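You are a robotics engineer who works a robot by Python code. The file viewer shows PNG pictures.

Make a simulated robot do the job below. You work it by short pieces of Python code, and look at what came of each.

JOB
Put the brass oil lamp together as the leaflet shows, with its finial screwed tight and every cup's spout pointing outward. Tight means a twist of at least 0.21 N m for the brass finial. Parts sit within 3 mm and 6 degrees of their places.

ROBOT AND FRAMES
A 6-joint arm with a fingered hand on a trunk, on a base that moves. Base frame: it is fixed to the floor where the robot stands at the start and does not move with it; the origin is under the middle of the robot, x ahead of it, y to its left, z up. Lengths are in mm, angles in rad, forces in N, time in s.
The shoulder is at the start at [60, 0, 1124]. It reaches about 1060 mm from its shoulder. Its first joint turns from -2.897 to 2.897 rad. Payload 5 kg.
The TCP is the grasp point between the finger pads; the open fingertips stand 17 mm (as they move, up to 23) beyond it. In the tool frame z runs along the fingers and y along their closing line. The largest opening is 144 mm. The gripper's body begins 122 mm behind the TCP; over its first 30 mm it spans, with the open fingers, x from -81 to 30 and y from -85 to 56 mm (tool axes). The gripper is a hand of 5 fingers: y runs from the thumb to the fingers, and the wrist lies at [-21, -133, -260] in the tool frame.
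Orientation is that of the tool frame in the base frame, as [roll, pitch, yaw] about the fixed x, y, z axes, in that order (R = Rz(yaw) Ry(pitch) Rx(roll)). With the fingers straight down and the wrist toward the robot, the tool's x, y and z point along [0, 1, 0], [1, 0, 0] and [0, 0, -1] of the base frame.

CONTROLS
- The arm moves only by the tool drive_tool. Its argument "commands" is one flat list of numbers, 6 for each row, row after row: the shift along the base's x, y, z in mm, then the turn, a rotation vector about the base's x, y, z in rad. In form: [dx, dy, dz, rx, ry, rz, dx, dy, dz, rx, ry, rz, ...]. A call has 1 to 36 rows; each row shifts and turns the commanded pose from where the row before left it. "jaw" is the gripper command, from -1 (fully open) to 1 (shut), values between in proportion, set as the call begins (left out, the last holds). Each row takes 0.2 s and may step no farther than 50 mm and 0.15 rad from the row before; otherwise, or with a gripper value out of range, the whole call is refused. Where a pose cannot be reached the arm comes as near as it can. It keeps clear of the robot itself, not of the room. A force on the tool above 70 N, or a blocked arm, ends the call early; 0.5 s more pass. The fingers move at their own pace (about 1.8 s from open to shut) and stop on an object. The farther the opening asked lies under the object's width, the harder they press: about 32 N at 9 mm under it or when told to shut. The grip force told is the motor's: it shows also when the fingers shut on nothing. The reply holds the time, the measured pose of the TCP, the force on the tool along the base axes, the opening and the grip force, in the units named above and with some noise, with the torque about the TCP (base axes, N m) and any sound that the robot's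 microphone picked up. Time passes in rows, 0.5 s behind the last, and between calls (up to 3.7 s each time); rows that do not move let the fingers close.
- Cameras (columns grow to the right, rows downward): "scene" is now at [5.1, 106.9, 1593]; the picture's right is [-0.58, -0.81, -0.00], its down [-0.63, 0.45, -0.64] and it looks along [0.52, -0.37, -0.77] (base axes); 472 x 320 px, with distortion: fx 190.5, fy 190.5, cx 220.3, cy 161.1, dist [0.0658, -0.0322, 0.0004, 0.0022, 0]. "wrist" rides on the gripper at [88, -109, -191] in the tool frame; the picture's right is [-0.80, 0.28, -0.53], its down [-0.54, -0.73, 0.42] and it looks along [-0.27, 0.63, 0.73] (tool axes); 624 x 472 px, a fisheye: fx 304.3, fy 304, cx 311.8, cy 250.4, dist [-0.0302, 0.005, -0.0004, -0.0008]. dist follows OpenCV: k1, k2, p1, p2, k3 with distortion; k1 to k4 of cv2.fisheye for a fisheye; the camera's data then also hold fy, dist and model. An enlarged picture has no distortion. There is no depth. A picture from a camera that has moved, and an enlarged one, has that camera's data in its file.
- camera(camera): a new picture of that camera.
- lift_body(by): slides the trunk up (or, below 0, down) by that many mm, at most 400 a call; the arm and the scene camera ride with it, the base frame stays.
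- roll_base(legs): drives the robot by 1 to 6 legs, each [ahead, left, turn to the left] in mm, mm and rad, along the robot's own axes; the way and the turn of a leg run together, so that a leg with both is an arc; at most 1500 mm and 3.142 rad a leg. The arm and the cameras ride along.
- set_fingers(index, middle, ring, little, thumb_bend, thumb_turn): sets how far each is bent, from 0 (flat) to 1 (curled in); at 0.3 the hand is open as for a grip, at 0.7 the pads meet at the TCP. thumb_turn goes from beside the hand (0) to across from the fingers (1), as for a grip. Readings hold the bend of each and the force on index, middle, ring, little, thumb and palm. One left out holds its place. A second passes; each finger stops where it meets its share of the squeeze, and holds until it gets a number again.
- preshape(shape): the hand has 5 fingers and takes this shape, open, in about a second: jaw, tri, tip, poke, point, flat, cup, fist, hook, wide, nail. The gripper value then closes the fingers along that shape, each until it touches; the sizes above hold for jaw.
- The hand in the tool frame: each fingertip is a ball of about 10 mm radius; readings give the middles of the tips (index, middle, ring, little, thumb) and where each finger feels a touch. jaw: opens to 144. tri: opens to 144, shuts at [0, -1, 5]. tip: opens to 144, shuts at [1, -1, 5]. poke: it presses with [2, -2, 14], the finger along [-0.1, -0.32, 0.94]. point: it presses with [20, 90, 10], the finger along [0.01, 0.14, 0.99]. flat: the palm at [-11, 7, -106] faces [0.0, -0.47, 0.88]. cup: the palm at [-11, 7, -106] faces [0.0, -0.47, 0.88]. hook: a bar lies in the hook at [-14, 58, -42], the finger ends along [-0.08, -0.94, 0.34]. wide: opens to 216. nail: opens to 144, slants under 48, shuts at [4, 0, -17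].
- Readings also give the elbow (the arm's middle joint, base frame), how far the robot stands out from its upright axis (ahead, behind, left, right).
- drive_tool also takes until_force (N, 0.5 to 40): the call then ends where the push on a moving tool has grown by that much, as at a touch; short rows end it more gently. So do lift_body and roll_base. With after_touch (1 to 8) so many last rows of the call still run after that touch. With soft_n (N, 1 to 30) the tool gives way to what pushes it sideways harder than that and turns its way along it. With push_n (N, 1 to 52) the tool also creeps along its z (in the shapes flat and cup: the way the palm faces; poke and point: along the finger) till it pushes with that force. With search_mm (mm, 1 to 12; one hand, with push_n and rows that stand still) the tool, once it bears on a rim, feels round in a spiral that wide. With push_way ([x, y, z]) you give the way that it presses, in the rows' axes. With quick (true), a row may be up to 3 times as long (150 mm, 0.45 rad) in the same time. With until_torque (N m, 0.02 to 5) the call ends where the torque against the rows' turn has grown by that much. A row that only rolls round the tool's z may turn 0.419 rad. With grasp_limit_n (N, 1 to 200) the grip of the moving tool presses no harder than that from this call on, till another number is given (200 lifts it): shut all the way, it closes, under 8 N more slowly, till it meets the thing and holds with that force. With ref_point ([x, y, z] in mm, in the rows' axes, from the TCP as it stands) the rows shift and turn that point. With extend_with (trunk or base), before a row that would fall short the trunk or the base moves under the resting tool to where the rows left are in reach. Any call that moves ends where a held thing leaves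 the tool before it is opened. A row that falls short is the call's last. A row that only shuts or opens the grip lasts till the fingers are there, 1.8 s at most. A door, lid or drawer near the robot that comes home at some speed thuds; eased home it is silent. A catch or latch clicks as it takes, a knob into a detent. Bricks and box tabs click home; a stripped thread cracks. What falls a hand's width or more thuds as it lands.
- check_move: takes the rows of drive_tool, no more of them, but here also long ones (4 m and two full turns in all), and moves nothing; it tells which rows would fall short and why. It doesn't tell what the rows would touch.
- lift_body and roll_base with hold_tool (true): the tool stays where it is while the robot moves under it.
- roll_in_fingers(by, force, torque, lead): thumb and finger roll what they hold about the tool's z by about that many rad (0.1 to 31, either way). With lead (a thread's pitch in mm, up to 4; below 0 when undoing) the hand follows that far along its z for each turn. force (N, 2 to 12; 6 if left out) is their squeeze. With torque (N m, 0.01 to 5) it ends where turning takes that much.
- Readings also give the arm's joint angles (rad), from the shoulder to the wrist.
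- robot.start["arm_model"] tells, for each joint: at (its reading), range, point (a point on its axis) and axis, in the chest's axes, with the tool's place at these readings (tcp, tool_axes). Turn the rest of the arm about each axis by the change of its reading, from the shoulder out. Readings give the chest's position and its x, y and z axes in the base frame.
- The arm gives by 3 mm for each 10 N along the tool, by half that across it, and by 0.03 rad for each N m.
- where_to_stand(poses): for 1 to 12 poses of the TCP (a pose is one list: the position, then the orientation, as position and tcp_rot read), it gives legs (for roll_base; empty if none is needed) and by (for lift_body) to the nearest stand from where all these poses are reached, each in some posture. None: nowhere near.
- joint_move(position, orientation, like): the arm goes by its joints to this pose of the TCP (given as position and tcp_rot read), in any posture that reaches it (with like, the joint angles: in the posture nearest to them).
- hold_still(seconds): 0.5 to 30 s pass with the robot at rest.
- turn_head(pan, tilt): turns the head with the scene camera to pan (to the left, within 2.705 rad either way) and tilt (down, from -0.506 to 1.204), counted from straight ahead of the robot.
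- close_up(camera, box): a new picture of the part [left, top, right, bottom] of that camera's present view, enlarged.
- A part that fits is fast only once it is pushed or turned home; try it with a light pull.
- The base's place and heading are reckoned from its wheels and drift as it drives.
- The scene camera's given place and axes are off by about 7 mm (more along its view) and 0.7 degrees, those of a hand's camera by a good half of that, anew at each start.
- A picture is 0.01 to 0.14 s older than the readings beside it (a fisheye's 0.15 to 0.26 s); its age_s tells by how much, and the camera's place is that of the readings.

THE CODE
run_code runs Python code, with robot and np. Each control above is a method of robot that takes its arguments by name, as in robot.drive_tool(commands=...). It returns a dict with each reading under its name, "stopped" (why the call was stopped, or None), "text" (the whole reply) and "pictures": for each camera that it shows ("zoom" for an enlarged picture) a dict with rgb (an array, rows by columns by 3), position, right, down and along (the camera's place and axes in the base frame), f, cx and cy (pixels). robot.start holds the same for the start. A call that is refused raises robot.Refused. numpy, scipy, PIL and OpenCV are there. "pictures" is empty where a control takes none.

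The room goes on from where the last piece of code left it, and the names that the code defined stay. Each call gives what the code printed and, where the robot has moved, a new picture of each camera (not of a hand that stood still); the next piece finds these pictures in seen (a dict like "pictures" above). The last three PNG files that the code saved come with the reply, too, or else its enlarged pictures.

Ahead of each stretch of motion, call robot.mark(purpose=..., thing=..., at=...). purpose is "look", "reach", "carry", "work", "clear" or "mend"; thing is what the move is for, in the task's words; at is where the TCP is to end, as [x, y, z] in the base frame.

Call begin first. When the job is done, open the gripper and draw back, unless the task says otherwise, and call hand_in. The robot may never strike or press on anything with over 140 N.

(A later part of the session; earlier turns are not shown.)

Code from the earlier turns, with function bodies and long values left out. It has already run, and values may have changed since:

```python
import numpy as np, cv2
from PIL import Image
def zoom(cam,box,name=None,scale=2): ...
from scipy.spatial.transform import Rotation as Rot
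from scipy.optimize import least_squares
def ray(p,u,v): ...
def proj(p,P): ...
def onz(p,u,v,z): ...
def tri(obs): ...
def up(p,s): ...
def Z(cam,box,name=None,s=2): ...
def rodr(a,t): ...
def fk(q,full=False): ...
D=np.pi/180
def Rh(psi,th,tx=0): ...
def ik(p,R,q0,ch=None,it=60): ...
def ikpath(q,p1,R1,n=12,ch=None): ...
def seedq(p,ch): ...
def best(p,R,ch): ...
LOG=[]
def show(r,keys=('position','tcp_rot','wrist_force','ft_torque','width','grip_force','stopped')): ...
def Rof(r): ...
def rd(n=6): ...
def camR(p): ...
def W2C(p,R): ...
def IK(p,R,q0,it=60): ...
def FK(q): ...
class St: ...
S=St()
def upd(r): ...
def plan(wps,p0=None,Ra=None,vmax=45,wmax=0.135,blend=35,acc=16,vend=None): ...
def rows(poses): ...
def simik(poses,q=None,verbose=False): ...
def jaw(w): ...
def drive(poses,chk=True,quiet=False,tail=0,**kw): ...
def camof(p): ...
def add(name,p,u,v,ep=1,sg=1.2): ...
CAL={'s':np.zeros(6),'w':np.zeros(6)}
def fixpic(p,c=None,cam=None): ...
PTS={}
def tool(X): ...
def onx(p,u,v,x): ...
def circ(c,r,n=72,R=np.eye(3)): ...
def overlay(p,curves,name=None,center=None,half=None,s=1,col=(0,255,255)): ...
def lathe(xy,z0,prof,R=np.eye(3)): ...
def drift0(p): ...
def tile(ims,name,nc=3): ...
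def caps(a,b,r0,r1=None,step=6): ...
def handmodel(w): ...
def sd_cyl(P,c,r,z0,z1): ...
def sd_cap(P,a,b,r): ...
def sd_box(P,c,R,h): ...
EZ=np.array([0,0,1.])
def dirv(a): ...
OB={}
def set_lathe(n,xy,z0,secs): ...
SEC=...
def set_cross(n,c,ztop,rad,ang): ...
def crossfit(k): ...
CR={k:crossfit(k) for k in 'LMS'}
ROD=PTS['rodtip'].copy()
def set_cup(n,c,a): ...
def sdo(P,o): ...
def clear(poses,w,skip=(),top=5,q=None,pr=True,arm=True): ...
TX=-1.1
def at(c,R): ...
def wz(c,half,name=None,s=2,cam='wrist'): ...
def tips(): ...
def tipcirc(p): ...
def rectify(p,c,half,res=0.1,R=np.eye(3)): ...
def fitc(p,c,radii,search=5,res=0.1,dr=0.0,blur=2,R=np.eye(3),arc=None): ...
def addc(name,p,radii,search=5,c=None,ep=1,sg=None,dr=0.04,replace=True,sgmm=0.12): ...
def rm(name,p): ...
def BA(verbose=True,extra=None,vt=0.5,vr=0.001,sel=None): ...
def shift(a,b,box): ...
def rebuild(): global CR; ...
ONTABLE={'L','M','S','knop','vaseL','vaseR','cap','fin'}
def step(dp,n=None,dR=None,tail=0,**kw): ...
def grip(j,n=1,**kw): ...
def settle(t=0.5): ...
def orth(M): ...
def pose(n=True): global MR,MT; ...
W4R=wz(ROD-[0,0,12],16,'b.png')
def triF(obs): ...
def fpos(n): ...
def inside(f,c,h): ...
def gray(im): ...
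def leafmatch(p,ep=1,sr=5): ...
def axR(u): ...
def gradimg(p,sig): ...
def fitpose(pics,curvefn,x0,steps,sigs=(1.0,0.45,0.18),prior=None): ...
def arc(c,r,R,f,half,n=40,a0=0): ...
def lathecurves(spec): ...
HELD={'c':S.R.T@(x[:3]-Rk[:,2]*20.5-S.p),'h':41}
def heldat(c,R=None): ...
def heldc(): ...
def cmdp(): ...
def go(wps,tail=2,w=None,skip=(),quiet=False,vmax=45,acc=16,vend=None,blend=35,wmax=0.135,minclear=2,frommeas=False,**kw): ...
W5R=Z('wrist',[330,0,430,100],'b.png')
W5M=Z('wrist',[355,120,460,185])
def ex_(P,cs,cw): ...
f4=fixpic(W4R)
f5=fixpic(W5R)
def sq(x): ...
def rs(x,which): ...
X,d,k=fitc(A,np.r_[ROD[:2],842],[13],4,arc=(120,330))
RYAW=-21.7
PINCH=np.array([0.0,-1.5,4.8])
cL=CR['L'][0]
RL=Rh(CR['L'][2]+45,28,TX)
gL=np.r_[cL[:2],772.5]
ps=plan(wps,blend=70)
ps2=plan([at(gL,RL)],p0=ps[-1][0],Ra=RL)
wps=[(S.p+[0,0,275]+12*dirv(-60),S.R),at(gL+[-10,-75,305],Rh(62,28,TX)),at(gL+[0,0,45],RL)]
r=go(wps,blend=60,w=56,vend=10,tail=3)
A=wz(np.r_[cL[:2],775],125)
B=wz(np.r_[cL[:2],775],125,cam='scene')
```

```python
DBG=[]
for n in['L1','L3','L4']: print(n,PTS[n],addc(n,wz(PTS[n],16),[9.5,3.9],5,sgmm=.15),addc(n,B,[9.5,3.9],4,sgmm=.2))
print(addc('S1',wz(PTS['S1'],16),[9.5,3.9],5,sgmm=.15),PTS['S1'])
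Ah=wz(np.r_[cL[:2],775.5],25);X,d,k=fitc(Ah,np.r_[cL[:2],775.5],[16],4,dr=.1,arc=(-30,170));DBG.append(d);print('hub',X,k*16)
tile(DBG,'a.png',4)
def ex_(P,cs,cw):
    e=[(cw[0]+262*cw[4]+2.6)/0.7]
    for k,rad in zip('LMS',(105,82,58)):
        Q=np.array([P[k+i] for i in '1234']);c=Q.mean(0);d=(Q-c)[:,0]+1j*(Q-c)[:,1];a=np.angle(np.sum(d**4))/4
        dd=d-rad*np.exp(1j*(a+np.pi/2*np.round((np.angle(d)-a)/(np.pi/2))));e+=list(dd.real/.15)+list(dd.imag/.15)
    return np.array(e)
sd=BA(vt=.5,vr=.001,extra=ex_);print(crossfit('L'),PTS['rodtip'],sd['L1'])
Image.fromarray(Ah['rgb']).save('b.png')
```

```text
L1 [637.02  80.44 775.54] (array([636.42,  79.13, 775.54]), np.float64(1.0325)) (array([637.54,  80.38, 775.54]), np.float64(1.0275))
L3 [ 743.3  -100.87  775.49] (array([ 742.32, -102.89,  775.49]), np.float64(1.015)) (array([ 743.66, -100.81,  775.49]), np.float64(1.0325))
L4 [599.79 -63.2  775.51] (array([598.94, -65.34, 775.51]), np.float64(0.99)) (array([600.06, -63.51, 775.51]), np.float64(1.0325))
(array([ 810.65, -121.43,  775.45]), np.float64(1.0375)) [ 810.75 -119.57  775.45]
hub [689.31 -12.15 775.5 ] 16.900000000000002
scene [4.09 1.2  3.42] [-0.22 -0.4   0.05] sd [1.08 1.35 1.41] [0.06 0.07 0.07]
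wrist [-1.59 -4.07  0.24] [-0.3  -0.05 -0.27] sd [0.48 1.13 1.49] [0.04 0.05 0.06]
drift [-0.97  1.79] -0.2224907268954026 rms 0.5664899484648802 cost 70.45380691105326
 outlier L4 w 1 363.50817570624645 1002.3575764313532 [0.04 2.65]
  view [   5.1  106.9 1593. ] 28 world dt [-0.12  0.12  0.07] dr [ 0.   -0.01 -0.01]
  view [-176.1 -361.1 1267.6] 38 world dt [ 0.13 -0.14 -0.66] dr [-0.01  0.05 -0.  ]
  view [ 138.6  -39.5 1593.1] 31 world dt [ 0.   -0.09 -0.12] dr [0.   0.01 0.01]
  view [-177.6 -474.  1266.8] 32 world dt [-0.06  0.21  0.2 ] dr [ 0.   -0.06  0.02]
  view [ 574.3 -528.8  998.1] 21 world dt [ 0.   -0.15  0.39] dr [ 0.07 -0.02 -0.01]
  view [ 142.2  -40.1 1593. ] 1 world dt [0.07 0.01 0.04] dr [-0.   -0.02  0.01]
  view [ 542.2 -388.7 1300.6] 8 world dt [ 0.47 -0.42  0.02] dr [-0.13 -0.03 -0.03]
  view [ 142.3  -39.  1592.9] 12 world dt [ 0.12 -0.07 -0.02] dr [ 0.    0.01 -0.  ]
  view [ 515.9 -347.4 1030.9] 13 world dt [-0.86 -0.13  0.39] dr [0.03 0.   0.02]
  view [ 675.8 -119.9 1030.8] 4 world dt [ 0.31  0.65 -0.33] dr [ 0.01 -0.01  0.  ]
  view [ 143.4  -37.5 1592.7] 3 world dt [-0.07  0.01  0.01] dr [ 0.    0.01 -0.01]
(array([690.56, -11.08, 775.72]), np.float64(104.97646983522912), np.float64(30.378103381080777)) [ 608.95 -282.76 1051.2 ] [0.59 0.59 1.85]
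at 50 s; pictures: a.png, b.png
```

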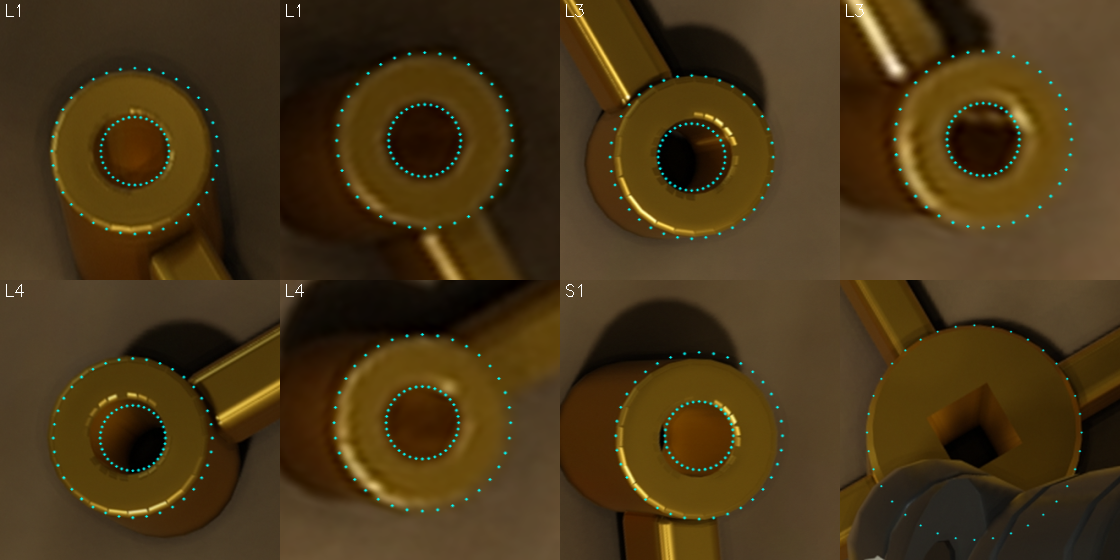

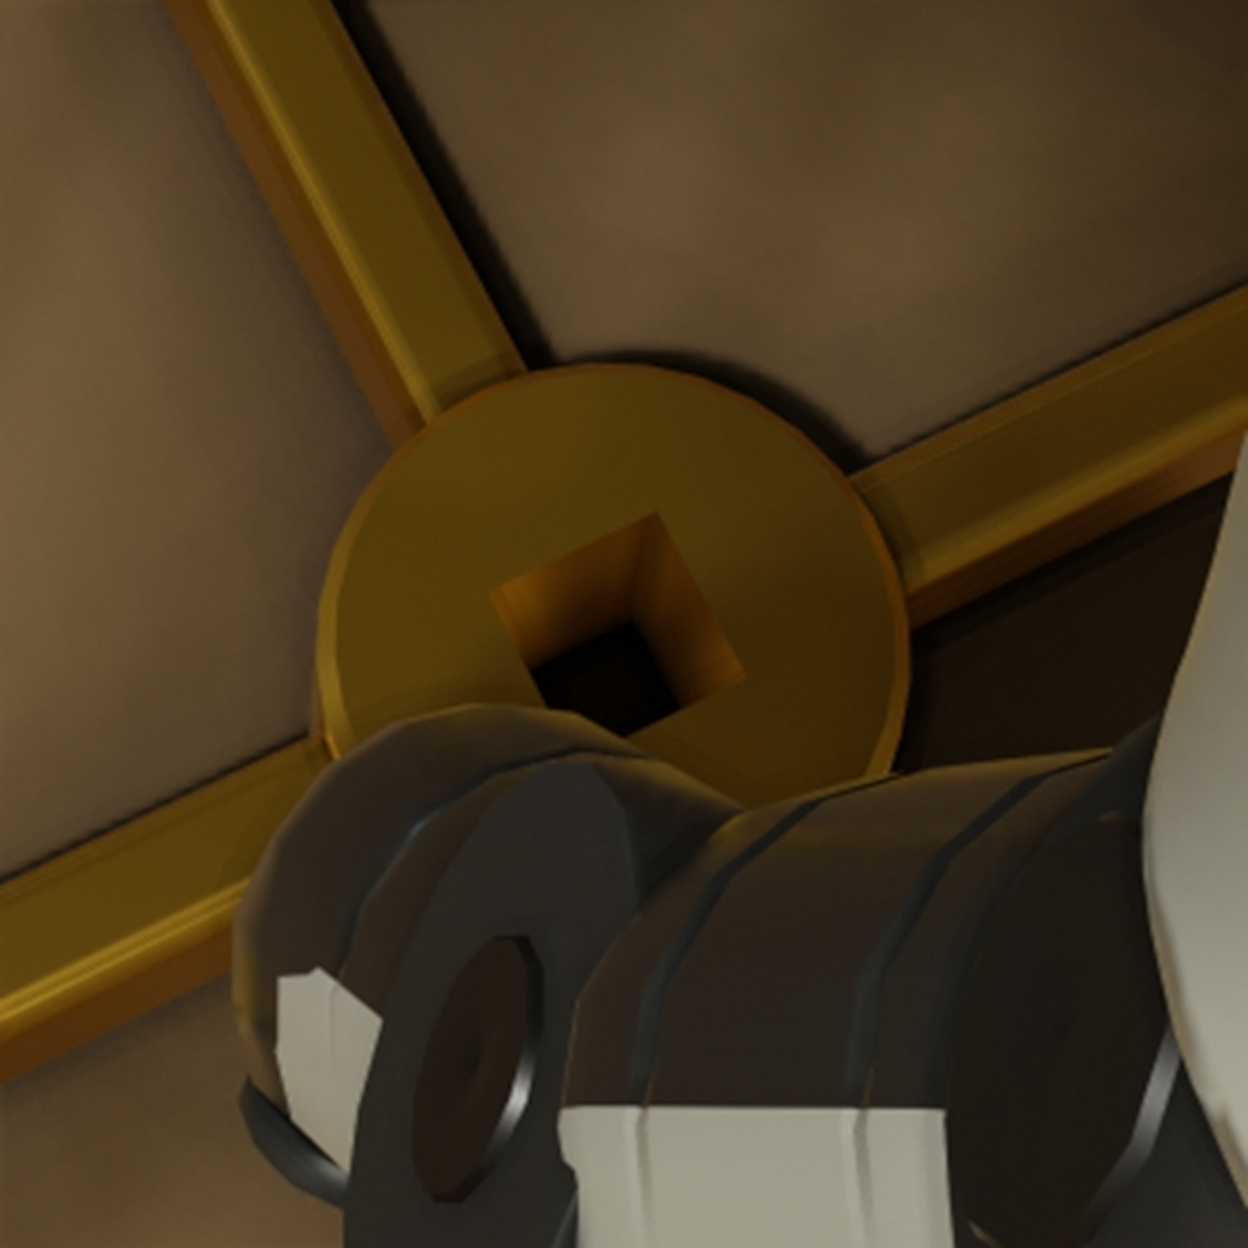

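```python
f=fixpic(Ah);C=np.array([onz(f,u,v,775.7) for u,v in[(490,591),(657,512),(747,677)]]);print((C[0]+C[2])/2,np.linalg.norm(C[1]-C[0]),np.linalg.norm(C[2]-C[1]),np.angle(complex(*(C[1]-C[0])[:2]))/D)
X,d,k=fitc(Ah,np.r_[cL[:2],775.2],[17],4,dr=.03,arc=(-30,170));print(X,k)
gL=np.r_[((C[0]+C[2])/2)[:2],772.8];print(S.last['fingertips'])
r=go([at(gL,RL)],vmax=20,acc=10,vend=5,tail=2);print(tips(),tips().mean(0)-gL)
A=wz(gL,40);B=wz(gL,45,cam='scene')
X,d,k=fitc(A,np.r_[cL[:2],775.2],[17],4,dr=.03,arc=(-30,170));print(X,k,tips().mean(0)-X)
tile([overlay(p,[circ(X,17),circ(X-[0,0,15],17)]+tipcirc(p),center=gL,half=40,s=700) for p in(A,B)],'a.png',2)
```

```text
[690.05 -11.48 775.7 ] 10.828441305153166 10.9506644040632 30.248416351916262
[689.97 -11.65 775.2 ] 0.99625
[[-0.2, 37.8, 5.9], [-12.1, -4.7, -66.7], [-35.3, -10.4, -77.6], [-50.5, -11.8, -88.1], [-0.3, -39.6, 3.4]]
t 52.2 rows 7 smin 0.31 err [ 0.95 -0.04  2.7 ] [-0.34 -0.21  0.02] F [0.66, 0.2, 3.52] T [-0.18, 0.03, 0.01] w 54.3 ff 0.0 4.3 stop: None []
[[700.93  26.5  774.91]
 [681.22 -46.5  775.46]] [1.03 1.48 2.38]
[690.51  -9.15 775.2 ] 1.0037500000000001 [ 0.57 -0.85 -0.02]
at 52 s; pictures: scene, wrist, a.png
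```

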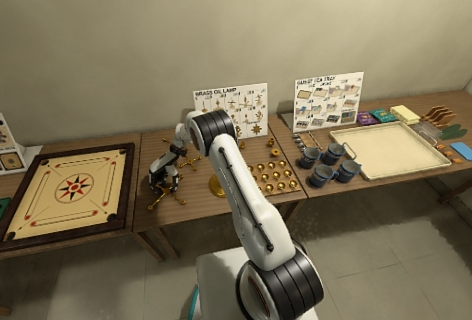

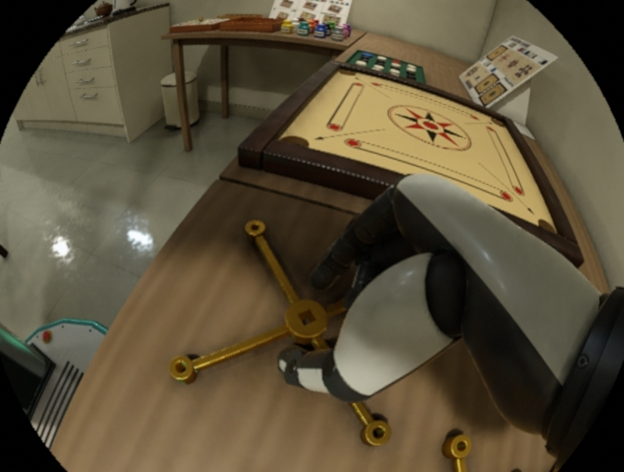

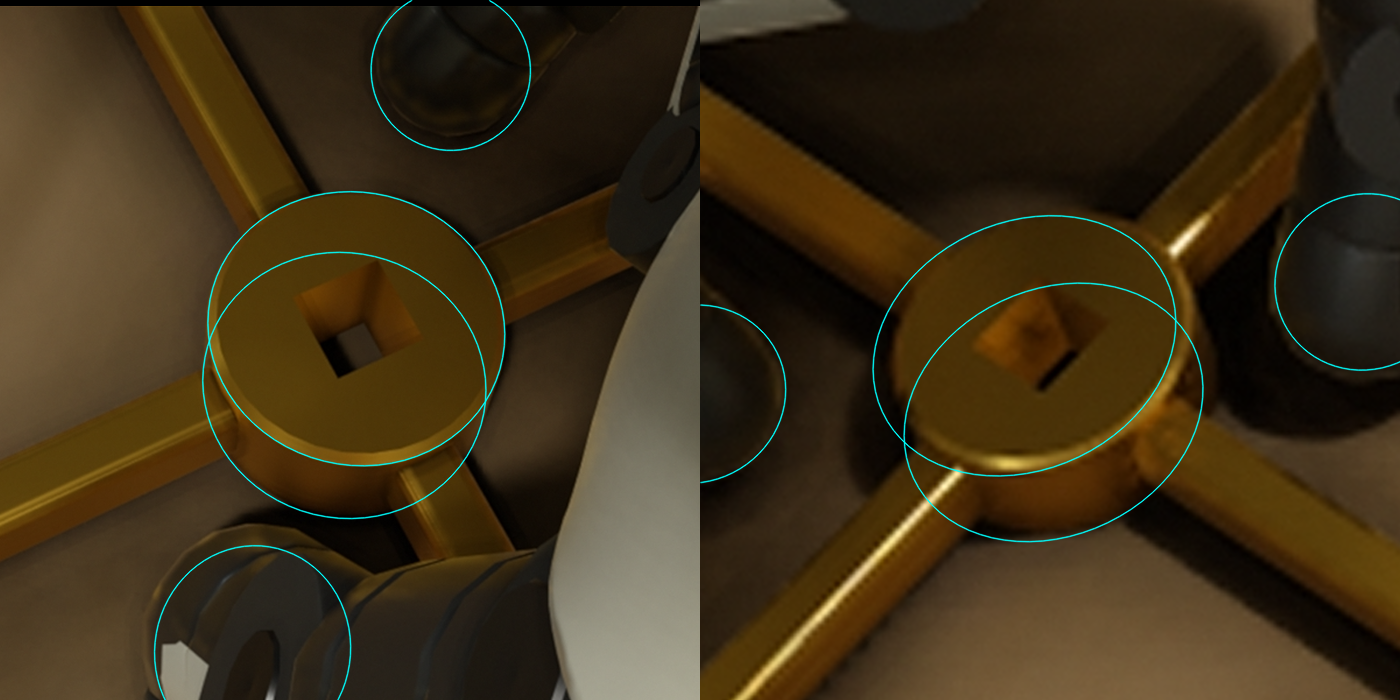

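```python
print(S.last['text'])
r=settle();pose();print(r['touch'],r['finger forces'],r['fingertips'],r['mean force'] if 'mean force' in r else r['wrist_force'],S.p)
if r['touch'][4]: print('touch world',S.p+S.R@np.array(r['touch'][4]))
A=wz(gL,40);B=wz(tips()[1],30,'b.png',cam='scene')
X,d,k=fitc(A,np.r_[cL[:2],775.2],[17],4,dr=.03,arc=(-30,170));print(X,k,tips().mean(0)-X)
A5=wz(gL,140)
for n in['L1','L3','L4']: print(n,fitc(wz(PTS[n],16),PTS[n],[9.5,5],5)[0]-PTS[n])
```

```text
time_s: 52.2
position: [693.3, -10.5, 779.1]
tcp_rot: [3.129, -0.482, 2.885]
wrist_force: [0.5, -0.7, 3.3]
mean force: [0.66, 0.2, 3.52]
ft_torque: [-0.18, 0.03, 0.01]
width: 54.3
grip_force: 0.0
shape: tip
bend: [0.54, 0.93, 0.95, 0.96, 0.55, 1.0]
finger forces: [0.0, 0.0, 0.0, 0.0, 4.3, 0.0]
fingertips: [[-0.2, 37.8, 5.9], [-12.1, -4.7, -66.7], [-35.3, -10.4, -77.6], [-50.5, -11.8, -88.1], [0.5, -37.8, 4.6]]
touch: [-, -, -, -, [-6.3, -40.8, 17.4]]
joint angles: [-0.262, 1.065, 0.0, 1.29, 0.419, 1.428, -2.026]
elbow: [475.4, -183.6, 1260.7]
joints allow a turn about the tool's z of: [3.316, -0.698]
trunk travel left (down, up): [-533.0, 57.0]
robot x, y, heading: [84.1, -165.4, -0.252]
stands out: [755.0, 319.0, 377.0, 319.0]
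chest position: [87.9, -167.7, 1123.4]
chest axes: [[0.9675, -0.2529, -0.0014], [0.2529, 0.9675, -0.001], [0.0016, 0.0007, 1.0]]
head pan, tilt: [-0.201, 0.881]
[None, None, None, None, [-6.6, -42.2, 17.6]] [0.0, 0.0, 0.0, 0.1, 3.7, 0.1] [[-0.2, 37.8, 5.9], [-12.1, -4.7, -66.7], [-35.3, -10.4, -77.6], [-50.5, -11.8, -88.1], [-0.4, -38.8, 4.0]] [0.72, 0.58, 3.88] [693.26 -10.43 779.6 ]
touch world [680.06 -50.35 760.45]
[690.01  -9.28 775.2 ] 1.0037500000000001 [ 1.17 -1.05 -0.13]
L1 [-0.86  2.65  0.  ]
L3 [0.23 1.69 0.  ]
L4 [-1.31  2.02  0.  ]
at 53 s; pictures: scene, wrist, b.png
```

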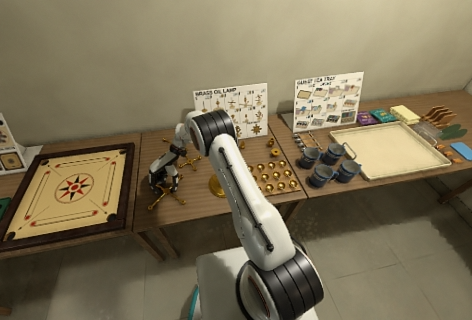

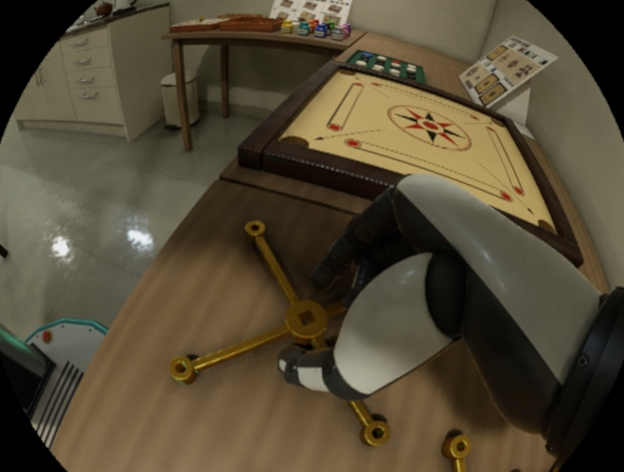

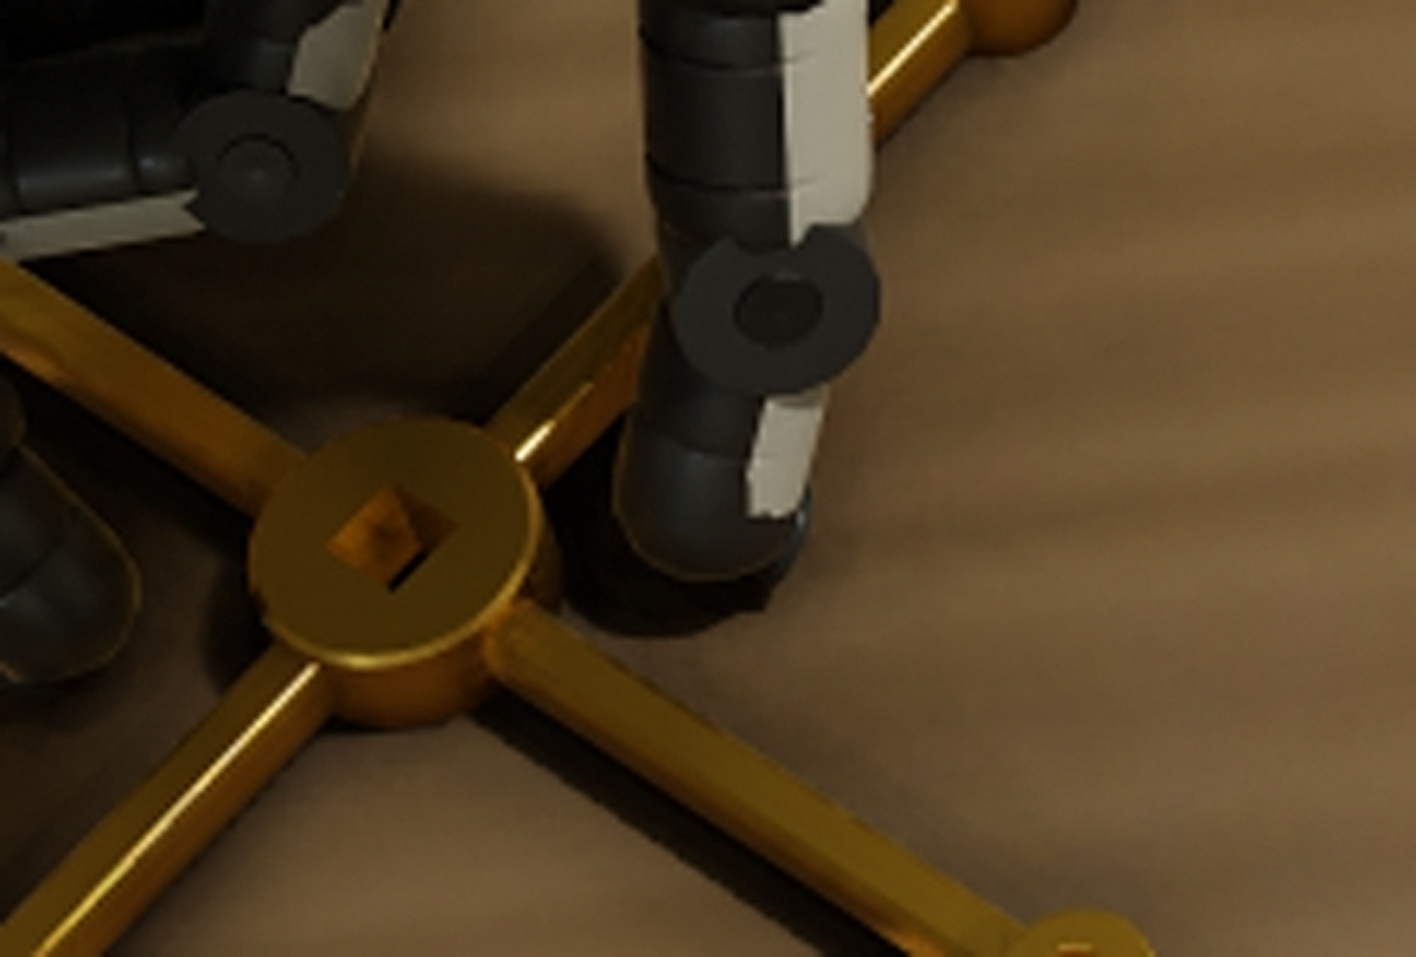

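```python
ZT=760.4
r=grip(1.0,2,grasp_limit_n=20);pose()
def touches(): return [None if t is None else (S.p+S.R@np.array(t)).round(1) for t in (S.last['touch'][0],S.last['touch'][4])]
print(r['touch'],touches(),tips(),r.get('mean force'))
A=wz(gL,40);B=wz(gL,45,cam='scene')
X,d,k=fitc(A,np.r_[cL[:2],775.4],[17],4,dr=.03,arc=(150,400));print(X,k,tips().mean(0)-X)
tile([overlay(p,[circ(X,17)]+tipcirc(p),center=gL,half=40,s=700) for p in(A,B)],'a.png',2)
```

```text
{'position': [691.7, -11.7, 777.6], 'tcp_rot': [3.129, -0.484, 2.882], 'wrist_force': [-1.3, -0.6, 3.3], 'ft_torque': [-0.05, 0.03, 0.0], 'width': 25.5, 'grip_force': 20.0, 'stopped': None}
  tips [-0.2, 21.4, 6.5] [2.5, -27.2, 3.8] ff [19.5, 0.0, 0.1, 0.0, 22.6, 0.0]
[[0.9, 14.9, 6.0], None, None, None, [0.0, -19.8, 5.7]] [array([692.6,   4.7, 772.9]), array([684.5, -29.1, 772.3])] [[695.06  10.76 772.07]
 [681.24 -35.9  775.02]] [0.06, -0.75, 3.81]
[689.22 -10.23 775.4 ] 0.998125 [-1.07 -2.34 -1.85]
at 55 s; pictures: scene, wrist, a.png
```

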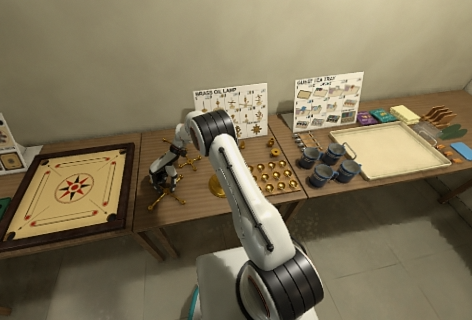

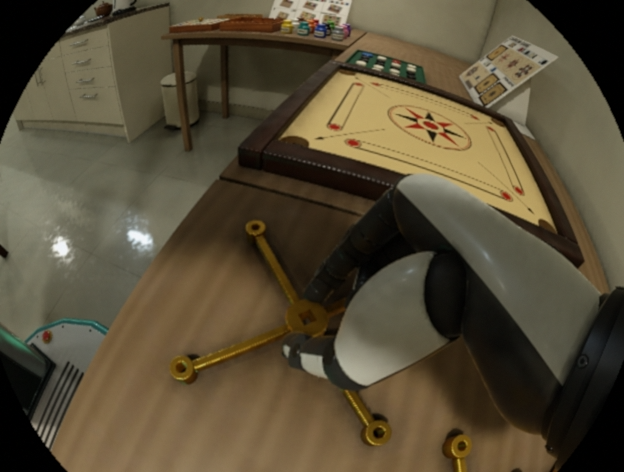

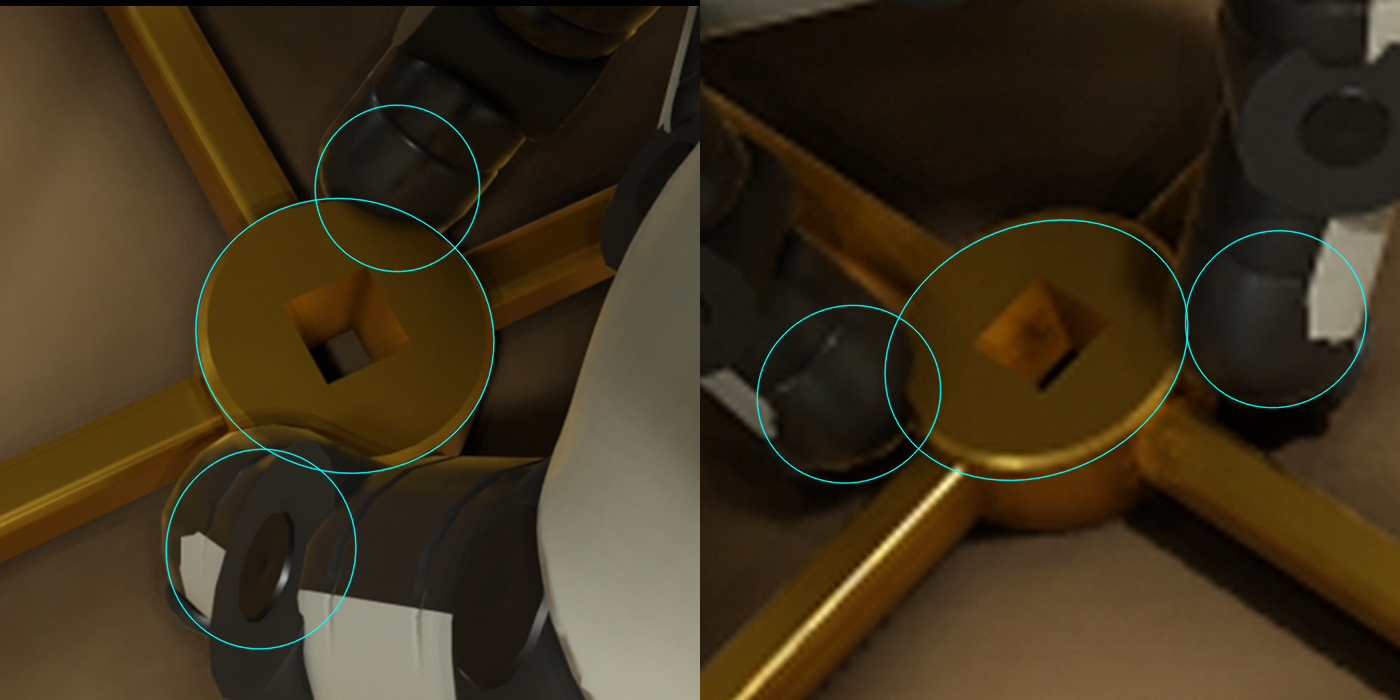

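```python
A6=wz(gL,140)
print(A5['position'],A6['position'],(Rot.from_matrix(orth(camR(A6))@orth(camR(A5)).T).as_rotvec()/D))
q=dict(A6)
for k in('position','right','down','along'): q[k]=A5[k]
for c in[PTS['L1'],PTS['L3'],PTS['L4'],PTS['S1'],np.r_[640,200,800.]]:
    for pp in(q,A6):
        t=gray(rectify(A5,c,11,0.1));m=cv2.matchTemplate(gray(rectify(pp,c,15,0.1)),t,cv2.TM_CCOEFF_NORMED);_,s_,_,(i,j)=cv2.minMaxLoc(m);print(c,'samepose' if pp is q else 'ownpose',(i-40)*.1,-(j-40)*.1,round(s_,2))
print([ (l['time_s'],l['joint angles']) for l in LOG[-3:]])
```

```text
[ 675.7 -120.8  988.2] [ 674.7 -121.6  985.9] [ 0.17  0.05 -0.07]
[637.49  79.56 775.76] samepose 0.30000000000000004 0.5 0.99
[637.49  79.56 775.76] ownpose -0.4 -1.2000000000000002 0.99
[ 743.56 -101.71  775.7 ] samepose 0.6000000000000001 0.2 1.0
[ 743.56 -101.71  775.7 ] ownpose -1.2000000000000002 -0.2 0.99
[600.1  -64.23 775.75] samepose 0.30000000000000004 0.2 1.0
[600.1  -64.23 775.75] ownpose -0.2 -0.4 0.99
[ 811.27 -120.35  775.66] samepose 0.8 0.2 1.0
[ 811.27 -120.35  775.66] ownpose -1.8 -0.1 0.99
[640. 200. 800.] samepose 0.0 0.1 0.91
[640. 200. 800.] ownpose -0.5 -2.4000000000000004 0.91
[(52.2, [-0.262, 1.065, 0.0, 1.29, 0.419, 1.428, -2.026]), (52.7, [-0.262, 1.065, 0.0, 1.29, 0.419, 1.426, -2.026]), (54.6, [-0.262, 1.065, 0.0, 1.292, 0.421, 1.426, -2.028])]
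at 55 s; pictures: 172_zoom.png
```

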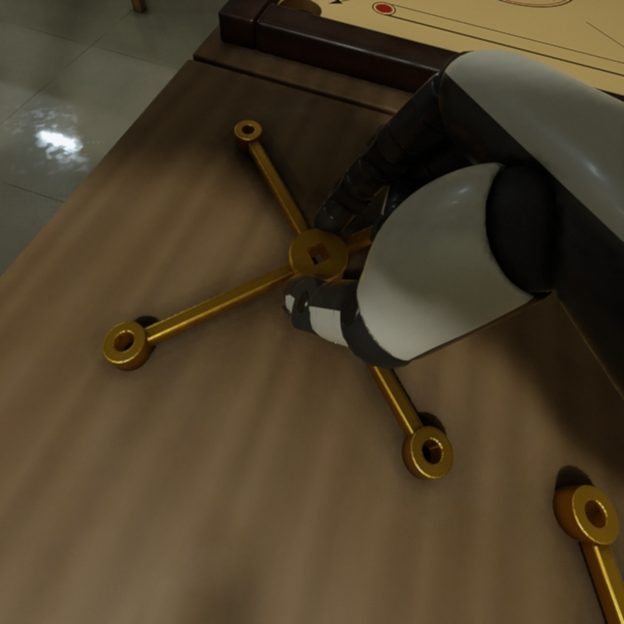

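```python
for l in LOG:
    t,R=fk(np.array(l['joint angles']));Cx=np.array(l['chest axes']).T
    p=Cx@t+l['chest position'];print(l['time_s'],np.array(l['position']),np.array(l['position'])-p,Rot.from_matrix(Rof(l)@(Cx@R).T).as_rotvec()/D,l['chest position'])
```

```text
23.5 [ 675.7 -557.7  930.1] [-0.09 -0.82  0.36] [ 0.07 -0.1   0.06] [87.2, -169.1, 1123.9]
25.4 [ 685.  -555.9  790.5] [-0.88 -0.04 -0.6 ] [ 0.07 -0.12  0.04] [87.4, -169.3, 1123.9]
26.0 [ 684.9 -555.8  790.9] [-0.73  0.35 -0.71] [ 0.16 -0.08  0.06] [87.3, -169.3, 1123.9]
26.7 [ 684.7 -559.2  786.7] [-2.6  -1.76  0.12] [-0.06 -0.06  0.04] [87.3, -169.3, 1123.9]
27.2 [ 687.7 -555.4  783.4] [-1.15 -0.31  0.17] [-0.04 -0.17  0.02] [87.4, -169.2, 1123.9]
27.7 [ 688.1 -555.3  783.3] [-1.72 -0.97 -0.83] [ 0.04 -0.13  0.16] [87.3, -169.3, 1123.9]
29.6 [ 687.8 -555.2  783.2] [-0.99  0.03 -0.78] [ 0.06 -0.06  0.05] [87.3, -169.3, 1123.9]
32.7 [ 633.8 -323.4 1092.9] [-1.91 -2.33  0.34] [ 0.14 -0.    0.03] [86.6, -168.2, 1122.5]
34.6 [ 607.4 -279.5 1064.4] [-0.42 -0.62  2.38] [ 0.05 -0.12  0.03] [86.4, -168.0, 1122.5]
37.5 [ 606.9 -280.7 1014.1] [-1.73 -0.36  0.53] [ 0.12 -0.07  0.02] [86.5, -168.1, 1122.5]
40.4 [ 607.3 -281.   838.7] [-0.68 -0.28  1.12] [ 0.11 -0.1  -0.02] [86.7, -168.2, 1122.5]
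42.6 [ 608.6 -280.7  823.5] [ 0.23 -0.94  1.13] [ 0.1  -0.1   0.02] [86.6, -168.2, 1122.5]
43.1 [ 608.6 -280.7  823.5] [ 0.23 -0.94  1.13] [ 0.   -0.16 -0.04] [86.6, -168.2, 1122.5]
44.8 [ 608.7 -280.5  823.6] [ 0.24 -1.2   1.23] [ 0.1  -0.1  -0.04] [86.6, -168.2, 1122.5]
50.3 [693.8  -8.5 821.3] [-0.85 -0.45  0.42] [-0.04 -0.15 -0.08] [88.0, -167.7, 1123.3]
52.2 [693.3 -10.5 779.1] [-0.31 -0.12  1.08] [-0.05 -0.18  0.14] [87.9, -167.7, 1123.4]
52.7 [693.1 -10.3 779. ] [-0.72  0.37  1.46] [ 0.02 -0.09  0.13] [87.8, -167.7, 1123.3]
54.6 [691.7 -11.7 777.6] [-1.43 -1.51  0.3 ] [-0.06 -0.02 -0.05] [87.8, -167.7, 1123.3]
at 55 s; pictures: none, as the robot has not moved
```

```python
ONTABLE.discard('L');OB.pop('L')
def crosscurves(rad,ks=(0,1,2,3),hub=True,hubarc=(100,180)):
    def fn(x,f):
        R=Rot.from_rotvec([x[3]*D,x[4]*D,0]).as_matrix()@rodr(EZ,x[5]*D);out=[]
        for k in ks:
            c=x[:3]+R@(rad*dirv(90*k));out+=[arc(c,5.0,R,f,180,24),arc(c-R[:,2]*.6,9.5,R,f,100,24,180)]
        if hub:
            out.append(arc(x[:3]-R[:,2]*.8,17,R,f,hubarc[0],30,hubarc[1]))
        return out
    return fn
robot.mark(purpose='carry',thing='large cross arm (step 3)',at=[ROD[0],ROD[1],858])
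r=go([(cmdp()+[0,0,32],S.Rc)],vmax=12,acc=6,tail=2);print(r['touch'],r['fingertips'][0],r['fingertips'][4])
c=S.p+S.R@PINCH
A=wz(c,130,'a.png');B=wz(c,130,'b.png',cam='scene')
```

```text
t 56.3 rows 7 smin 0.31 err [-0.38 -0.73 -0.8 ] [-0.09 -0.25  0.09] F [-0.2, 0.17, -4.3] T [0.01, -0.01, -0.02] w 25.5 ff 19.4 19.1 stop: None []
[[0.4, 15.8, 5.9], None, None, None, [-2.9, -18.4, 4.7]] [-0.2, 21.4, 6.5] [-1.5, -26.2, 3.6]
at 56 s; pictures: scene, wrist, a.png, b.png
```

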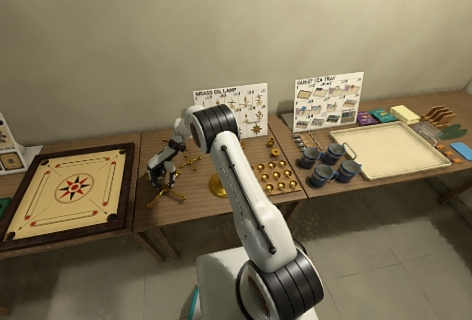

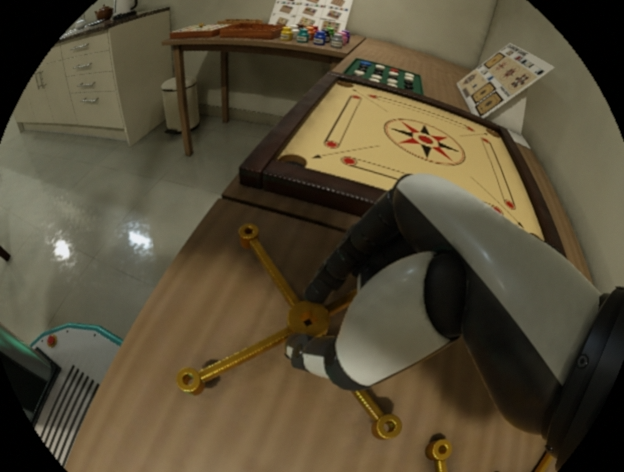

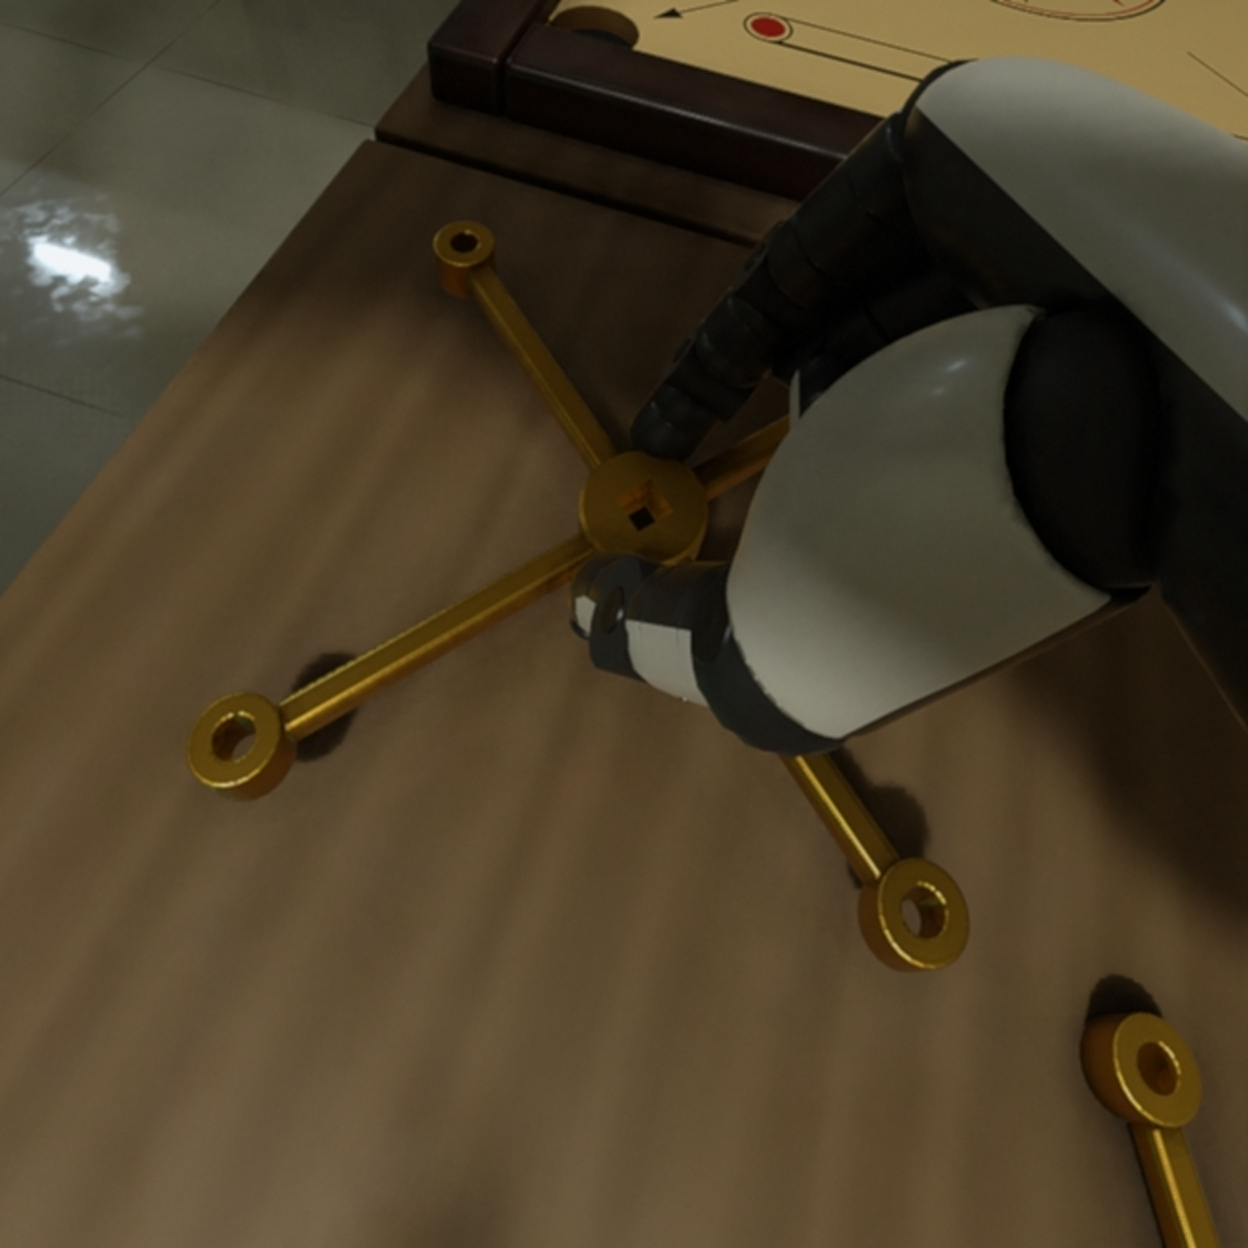

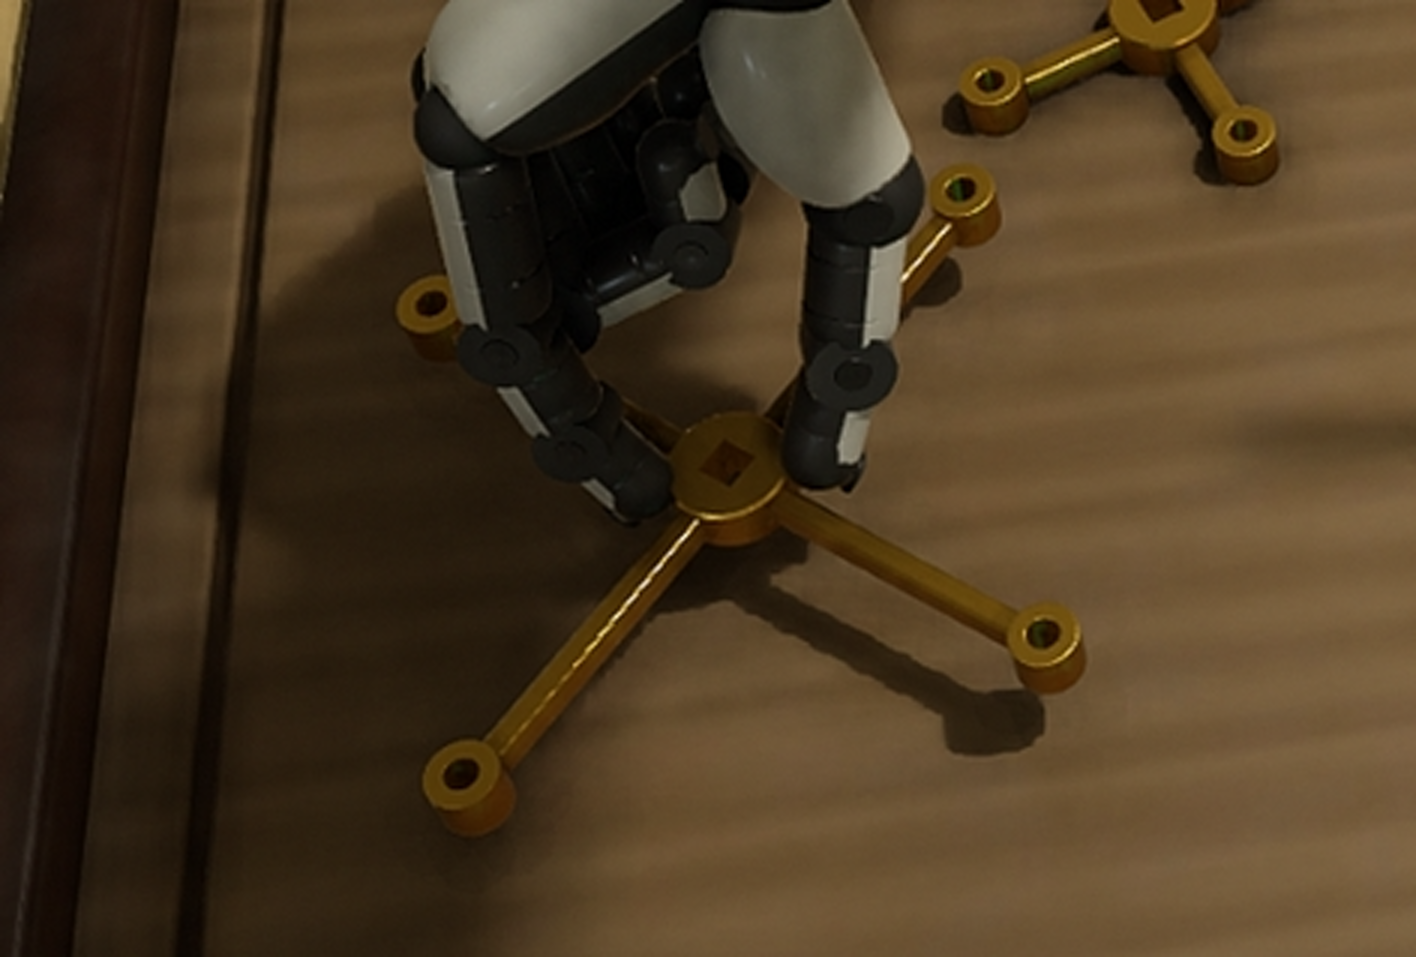

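```python
def crossR(x): return Rot.from_rotvec([x[3]*D,x[4]*D,0]).as_matrix()@rodr(EZ,x[5]*D)
def crosspts(x,rad): R=crossR(x);return np.array([x[:3]+R@(rad*dirv(90*k)) for k in range(4)]+[x[:3]])
def crosspose(obs,x0,rad,shift=True):
    """obs: (k, pic, u, v); k=4 hub. scene gets a free image shift (pose noise between cameras)"""
    def rs(y):
        P=crosspts(y[:6],rad);e=[]
        for k,p,u,v in obs:
            f=fixpic(p);sc_=((P[k]-f['position'])@f['along'])/f['f'];s=camof(p)=='s'
            e+=list(((proj(f,P[k])[0]-[u,v])*sc_+(y[6:8] if s else 0))/(0.3 if s else 0.15))
        return np.r_[e,y[6:8]/1.0]
    so=least_squares(rs,np.r_[x0,0,0]);return so.x[:6],so.fun,so.x[6:]
o=[(1,A,463,242),(2,A,235,740),(3,A,918,908),(4,A,644,506),(0,B,430,303),(1,B,461,774),(2,B,1045,632),(3,B,962,188),(4,B,727,461)]
x,e,sh=crosspose(o,np.r_[c+[0,0,3],0,0,30],105);print(x,e,sh)
def crossrefine(x,rad,ks_w=(1,2,3),ks_s=(0,1,2,3),name='a.png'):
    global DBG
    P=crosspts(x,rad);R=crossR(x);o=[];DBG=[]
    Bs=wz(x[:3],rad+20,cam='scene') if ks_s else None
    for k in ks_w:
        p=wz(P[k],18);X,d,_=fitc(p,P[k],[9.3,5.0],2.0,dr=.02,R=R);DBG.append(d);o.append((k,p,*proj(fixpic(p),X)[0]))
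    p=wz(P[4],25);hs=5.45
    def sqfn(y,f):
        Rr=R@rodr(EZ,(y[2]+(45 if rad==82 else 0))*D);cc=P[4]+R@[y[0],y[1],0];t=np.linspace(-hs+.8,hs-.8,14)
        return [cc+np.c_[t,0*t+hs,0*t]@(Rr@rodr(EZ,a*D)).T for a in(0,90,180,270)]
    y,_=fitpose([p],sqfn,[0,0,0],[.7,.7,2],sigs=(.5,.2));X=P[4]+R@[y[0],y[1],0];o.append((4,p,*proj(fixpic(p),X)[0]))
    DBG.append(overlay(p,sqfn(y,None),center=X,half=12,s=280))
    for k in ks_s:
        X,d,_=fitc(Bs,P[k],[9.5,4.1],2.5,dr=.02,R=R);DBG.append(d);o.append((k,Bs,*proj(fixpic(Bs),X)[0]))
    x,e,sh=crosspose(o,x,rad);print('pose',x,'res',np.abs(e).max().round(1),'sceneshift',sh,'sq yaw',y[2]);tile(DBG,name,4);return x
x=crossrefine(x,105)
def sethold(x,h): 
    R=crossR(x);HELD.update(c=S.R.T@(x[:3]-R[:,2]*h/2-S.p),R=S.R.T@R,h=h);print('in tool',HELD['c'],'up',HELD['R'][:,2])
sethold(x,16)
```

```text
[690.58 -10.07 804.52   1.49  -0.92  35.41] [-0.71  0.64  1.03 -1.39  1.88  1.69 -2.04 -1.04  0.22 -0.22  0.93 -2.06
 -0.24  0.09 -1.52  2.07  0.36  0.93  0.83 -2.68] [ 0.83 -2.68]
pose [691.07 -10.5  805.76   0.79  -0.92  35.22] res 1.8 sceneshift [ 0.69 -1.19] sq yaw 0.018654292014944257
in tool [-3.86  0.53 10.45] up [ 0.47 -0.   -0.88]
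at 56 s; pictures: a.png
```

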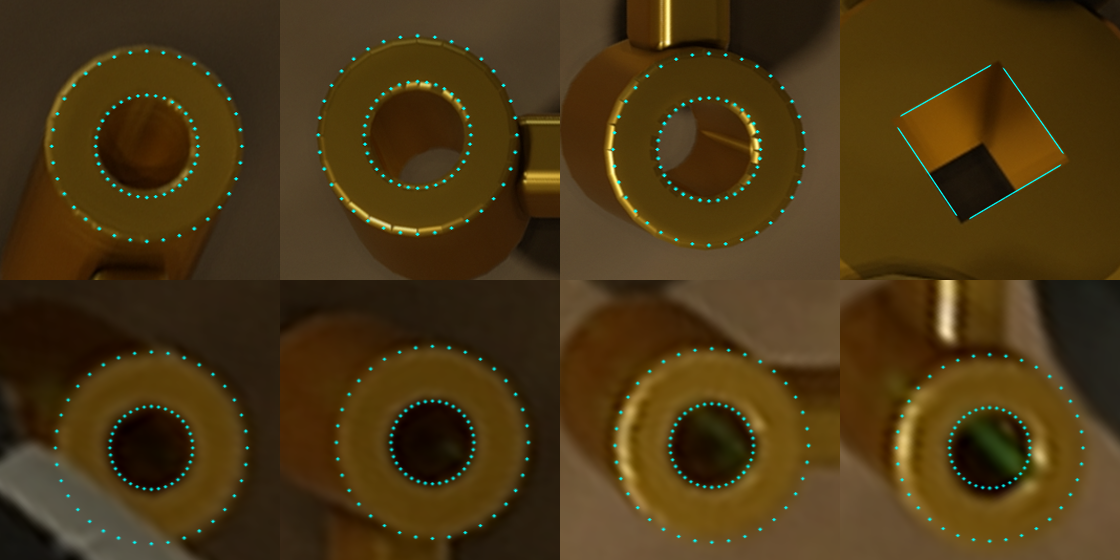

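```python
HELDSPH=None
_hm0=handmodel
def handmodel(w):
    h=_hm0(w)
    if HELDSPH is not None: h['held']=HELDSPH
    return h
def crosssph(rad):
    s=np.vstack([caps((0,0,0),rad*dirv(90*k),8,8,6) for k in range(4)]+[np.r_[rad*dirv(90*k),11][None] for k in range(4)])
    s[:,:3]=s[:,:3]@HELD['R'].T+HELD['c'];return s
HELDSPH=crosssph(105)
Rt=rodr(EZ,RYAW*D)@HELD['R'].T
psi=np.angle(complex(*Rt[:2,1]))/D;print(psi)
v=ROD+[0,0,8+16]+36*dirv(psi-90)
wps=[(cmdp()+[0,-25,265],rodr(EZ,-20*D)@S.Rc),heldat(v+[15,60,5],rodr(EZ,8*D)@Rt),heldat(v,Rt)]
r=go(wps,blend=50,w=34,vmax=38,acc=10,vend=7,tail=3)
print(r['touch'])
c=heldc();Rx=S.R@HELD['R'];x0=np.r_[c+Rx[:,2]*8,0,0,np.angle(complex(*Rx[:2,0]))/D];print(x0)
x=crossrefine(x0,105,ks_s=(1,2));sethold(x,16)
A=wz(ROD,45,'b.png');B=wz(ROD+[0,0,10],60,'c.png',cam='scene')
```

```text
18.05661760765713
clear [(17.9, 'rod', 'held', 17), (25.4, 'table', 'held', 0), (47.7, 'S', 'held', 0)]
t 61.4 rows 22 smin 0.32 err [0.46 0.22 0.47] [-0.02  0.01  0.23] F [-0.29, -0.09, -4.28] T [0.03, -0.02, -0.03] w 25.0 ff 19.2 18.5 stop: None []
[[-0.1, 15.9, 6.4], None, None, None, [0.2, -18.2, 4.1]]
[ 619.91 -316.81 1083.77    0.      0.    -21.47]
pose [ 620.99 -315.1  1081.22   -1.27   -1.2   -22.44] res 3.0 sceneshift [ 2.93 -2.56] sq yaw -3.4973128166404184
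in tool [-4.12  2.19 13.19] up [ 0.5  -0.02 -0.87]
at 61 s; pictures: scene, wrist, a.png, b.png, c.png
```

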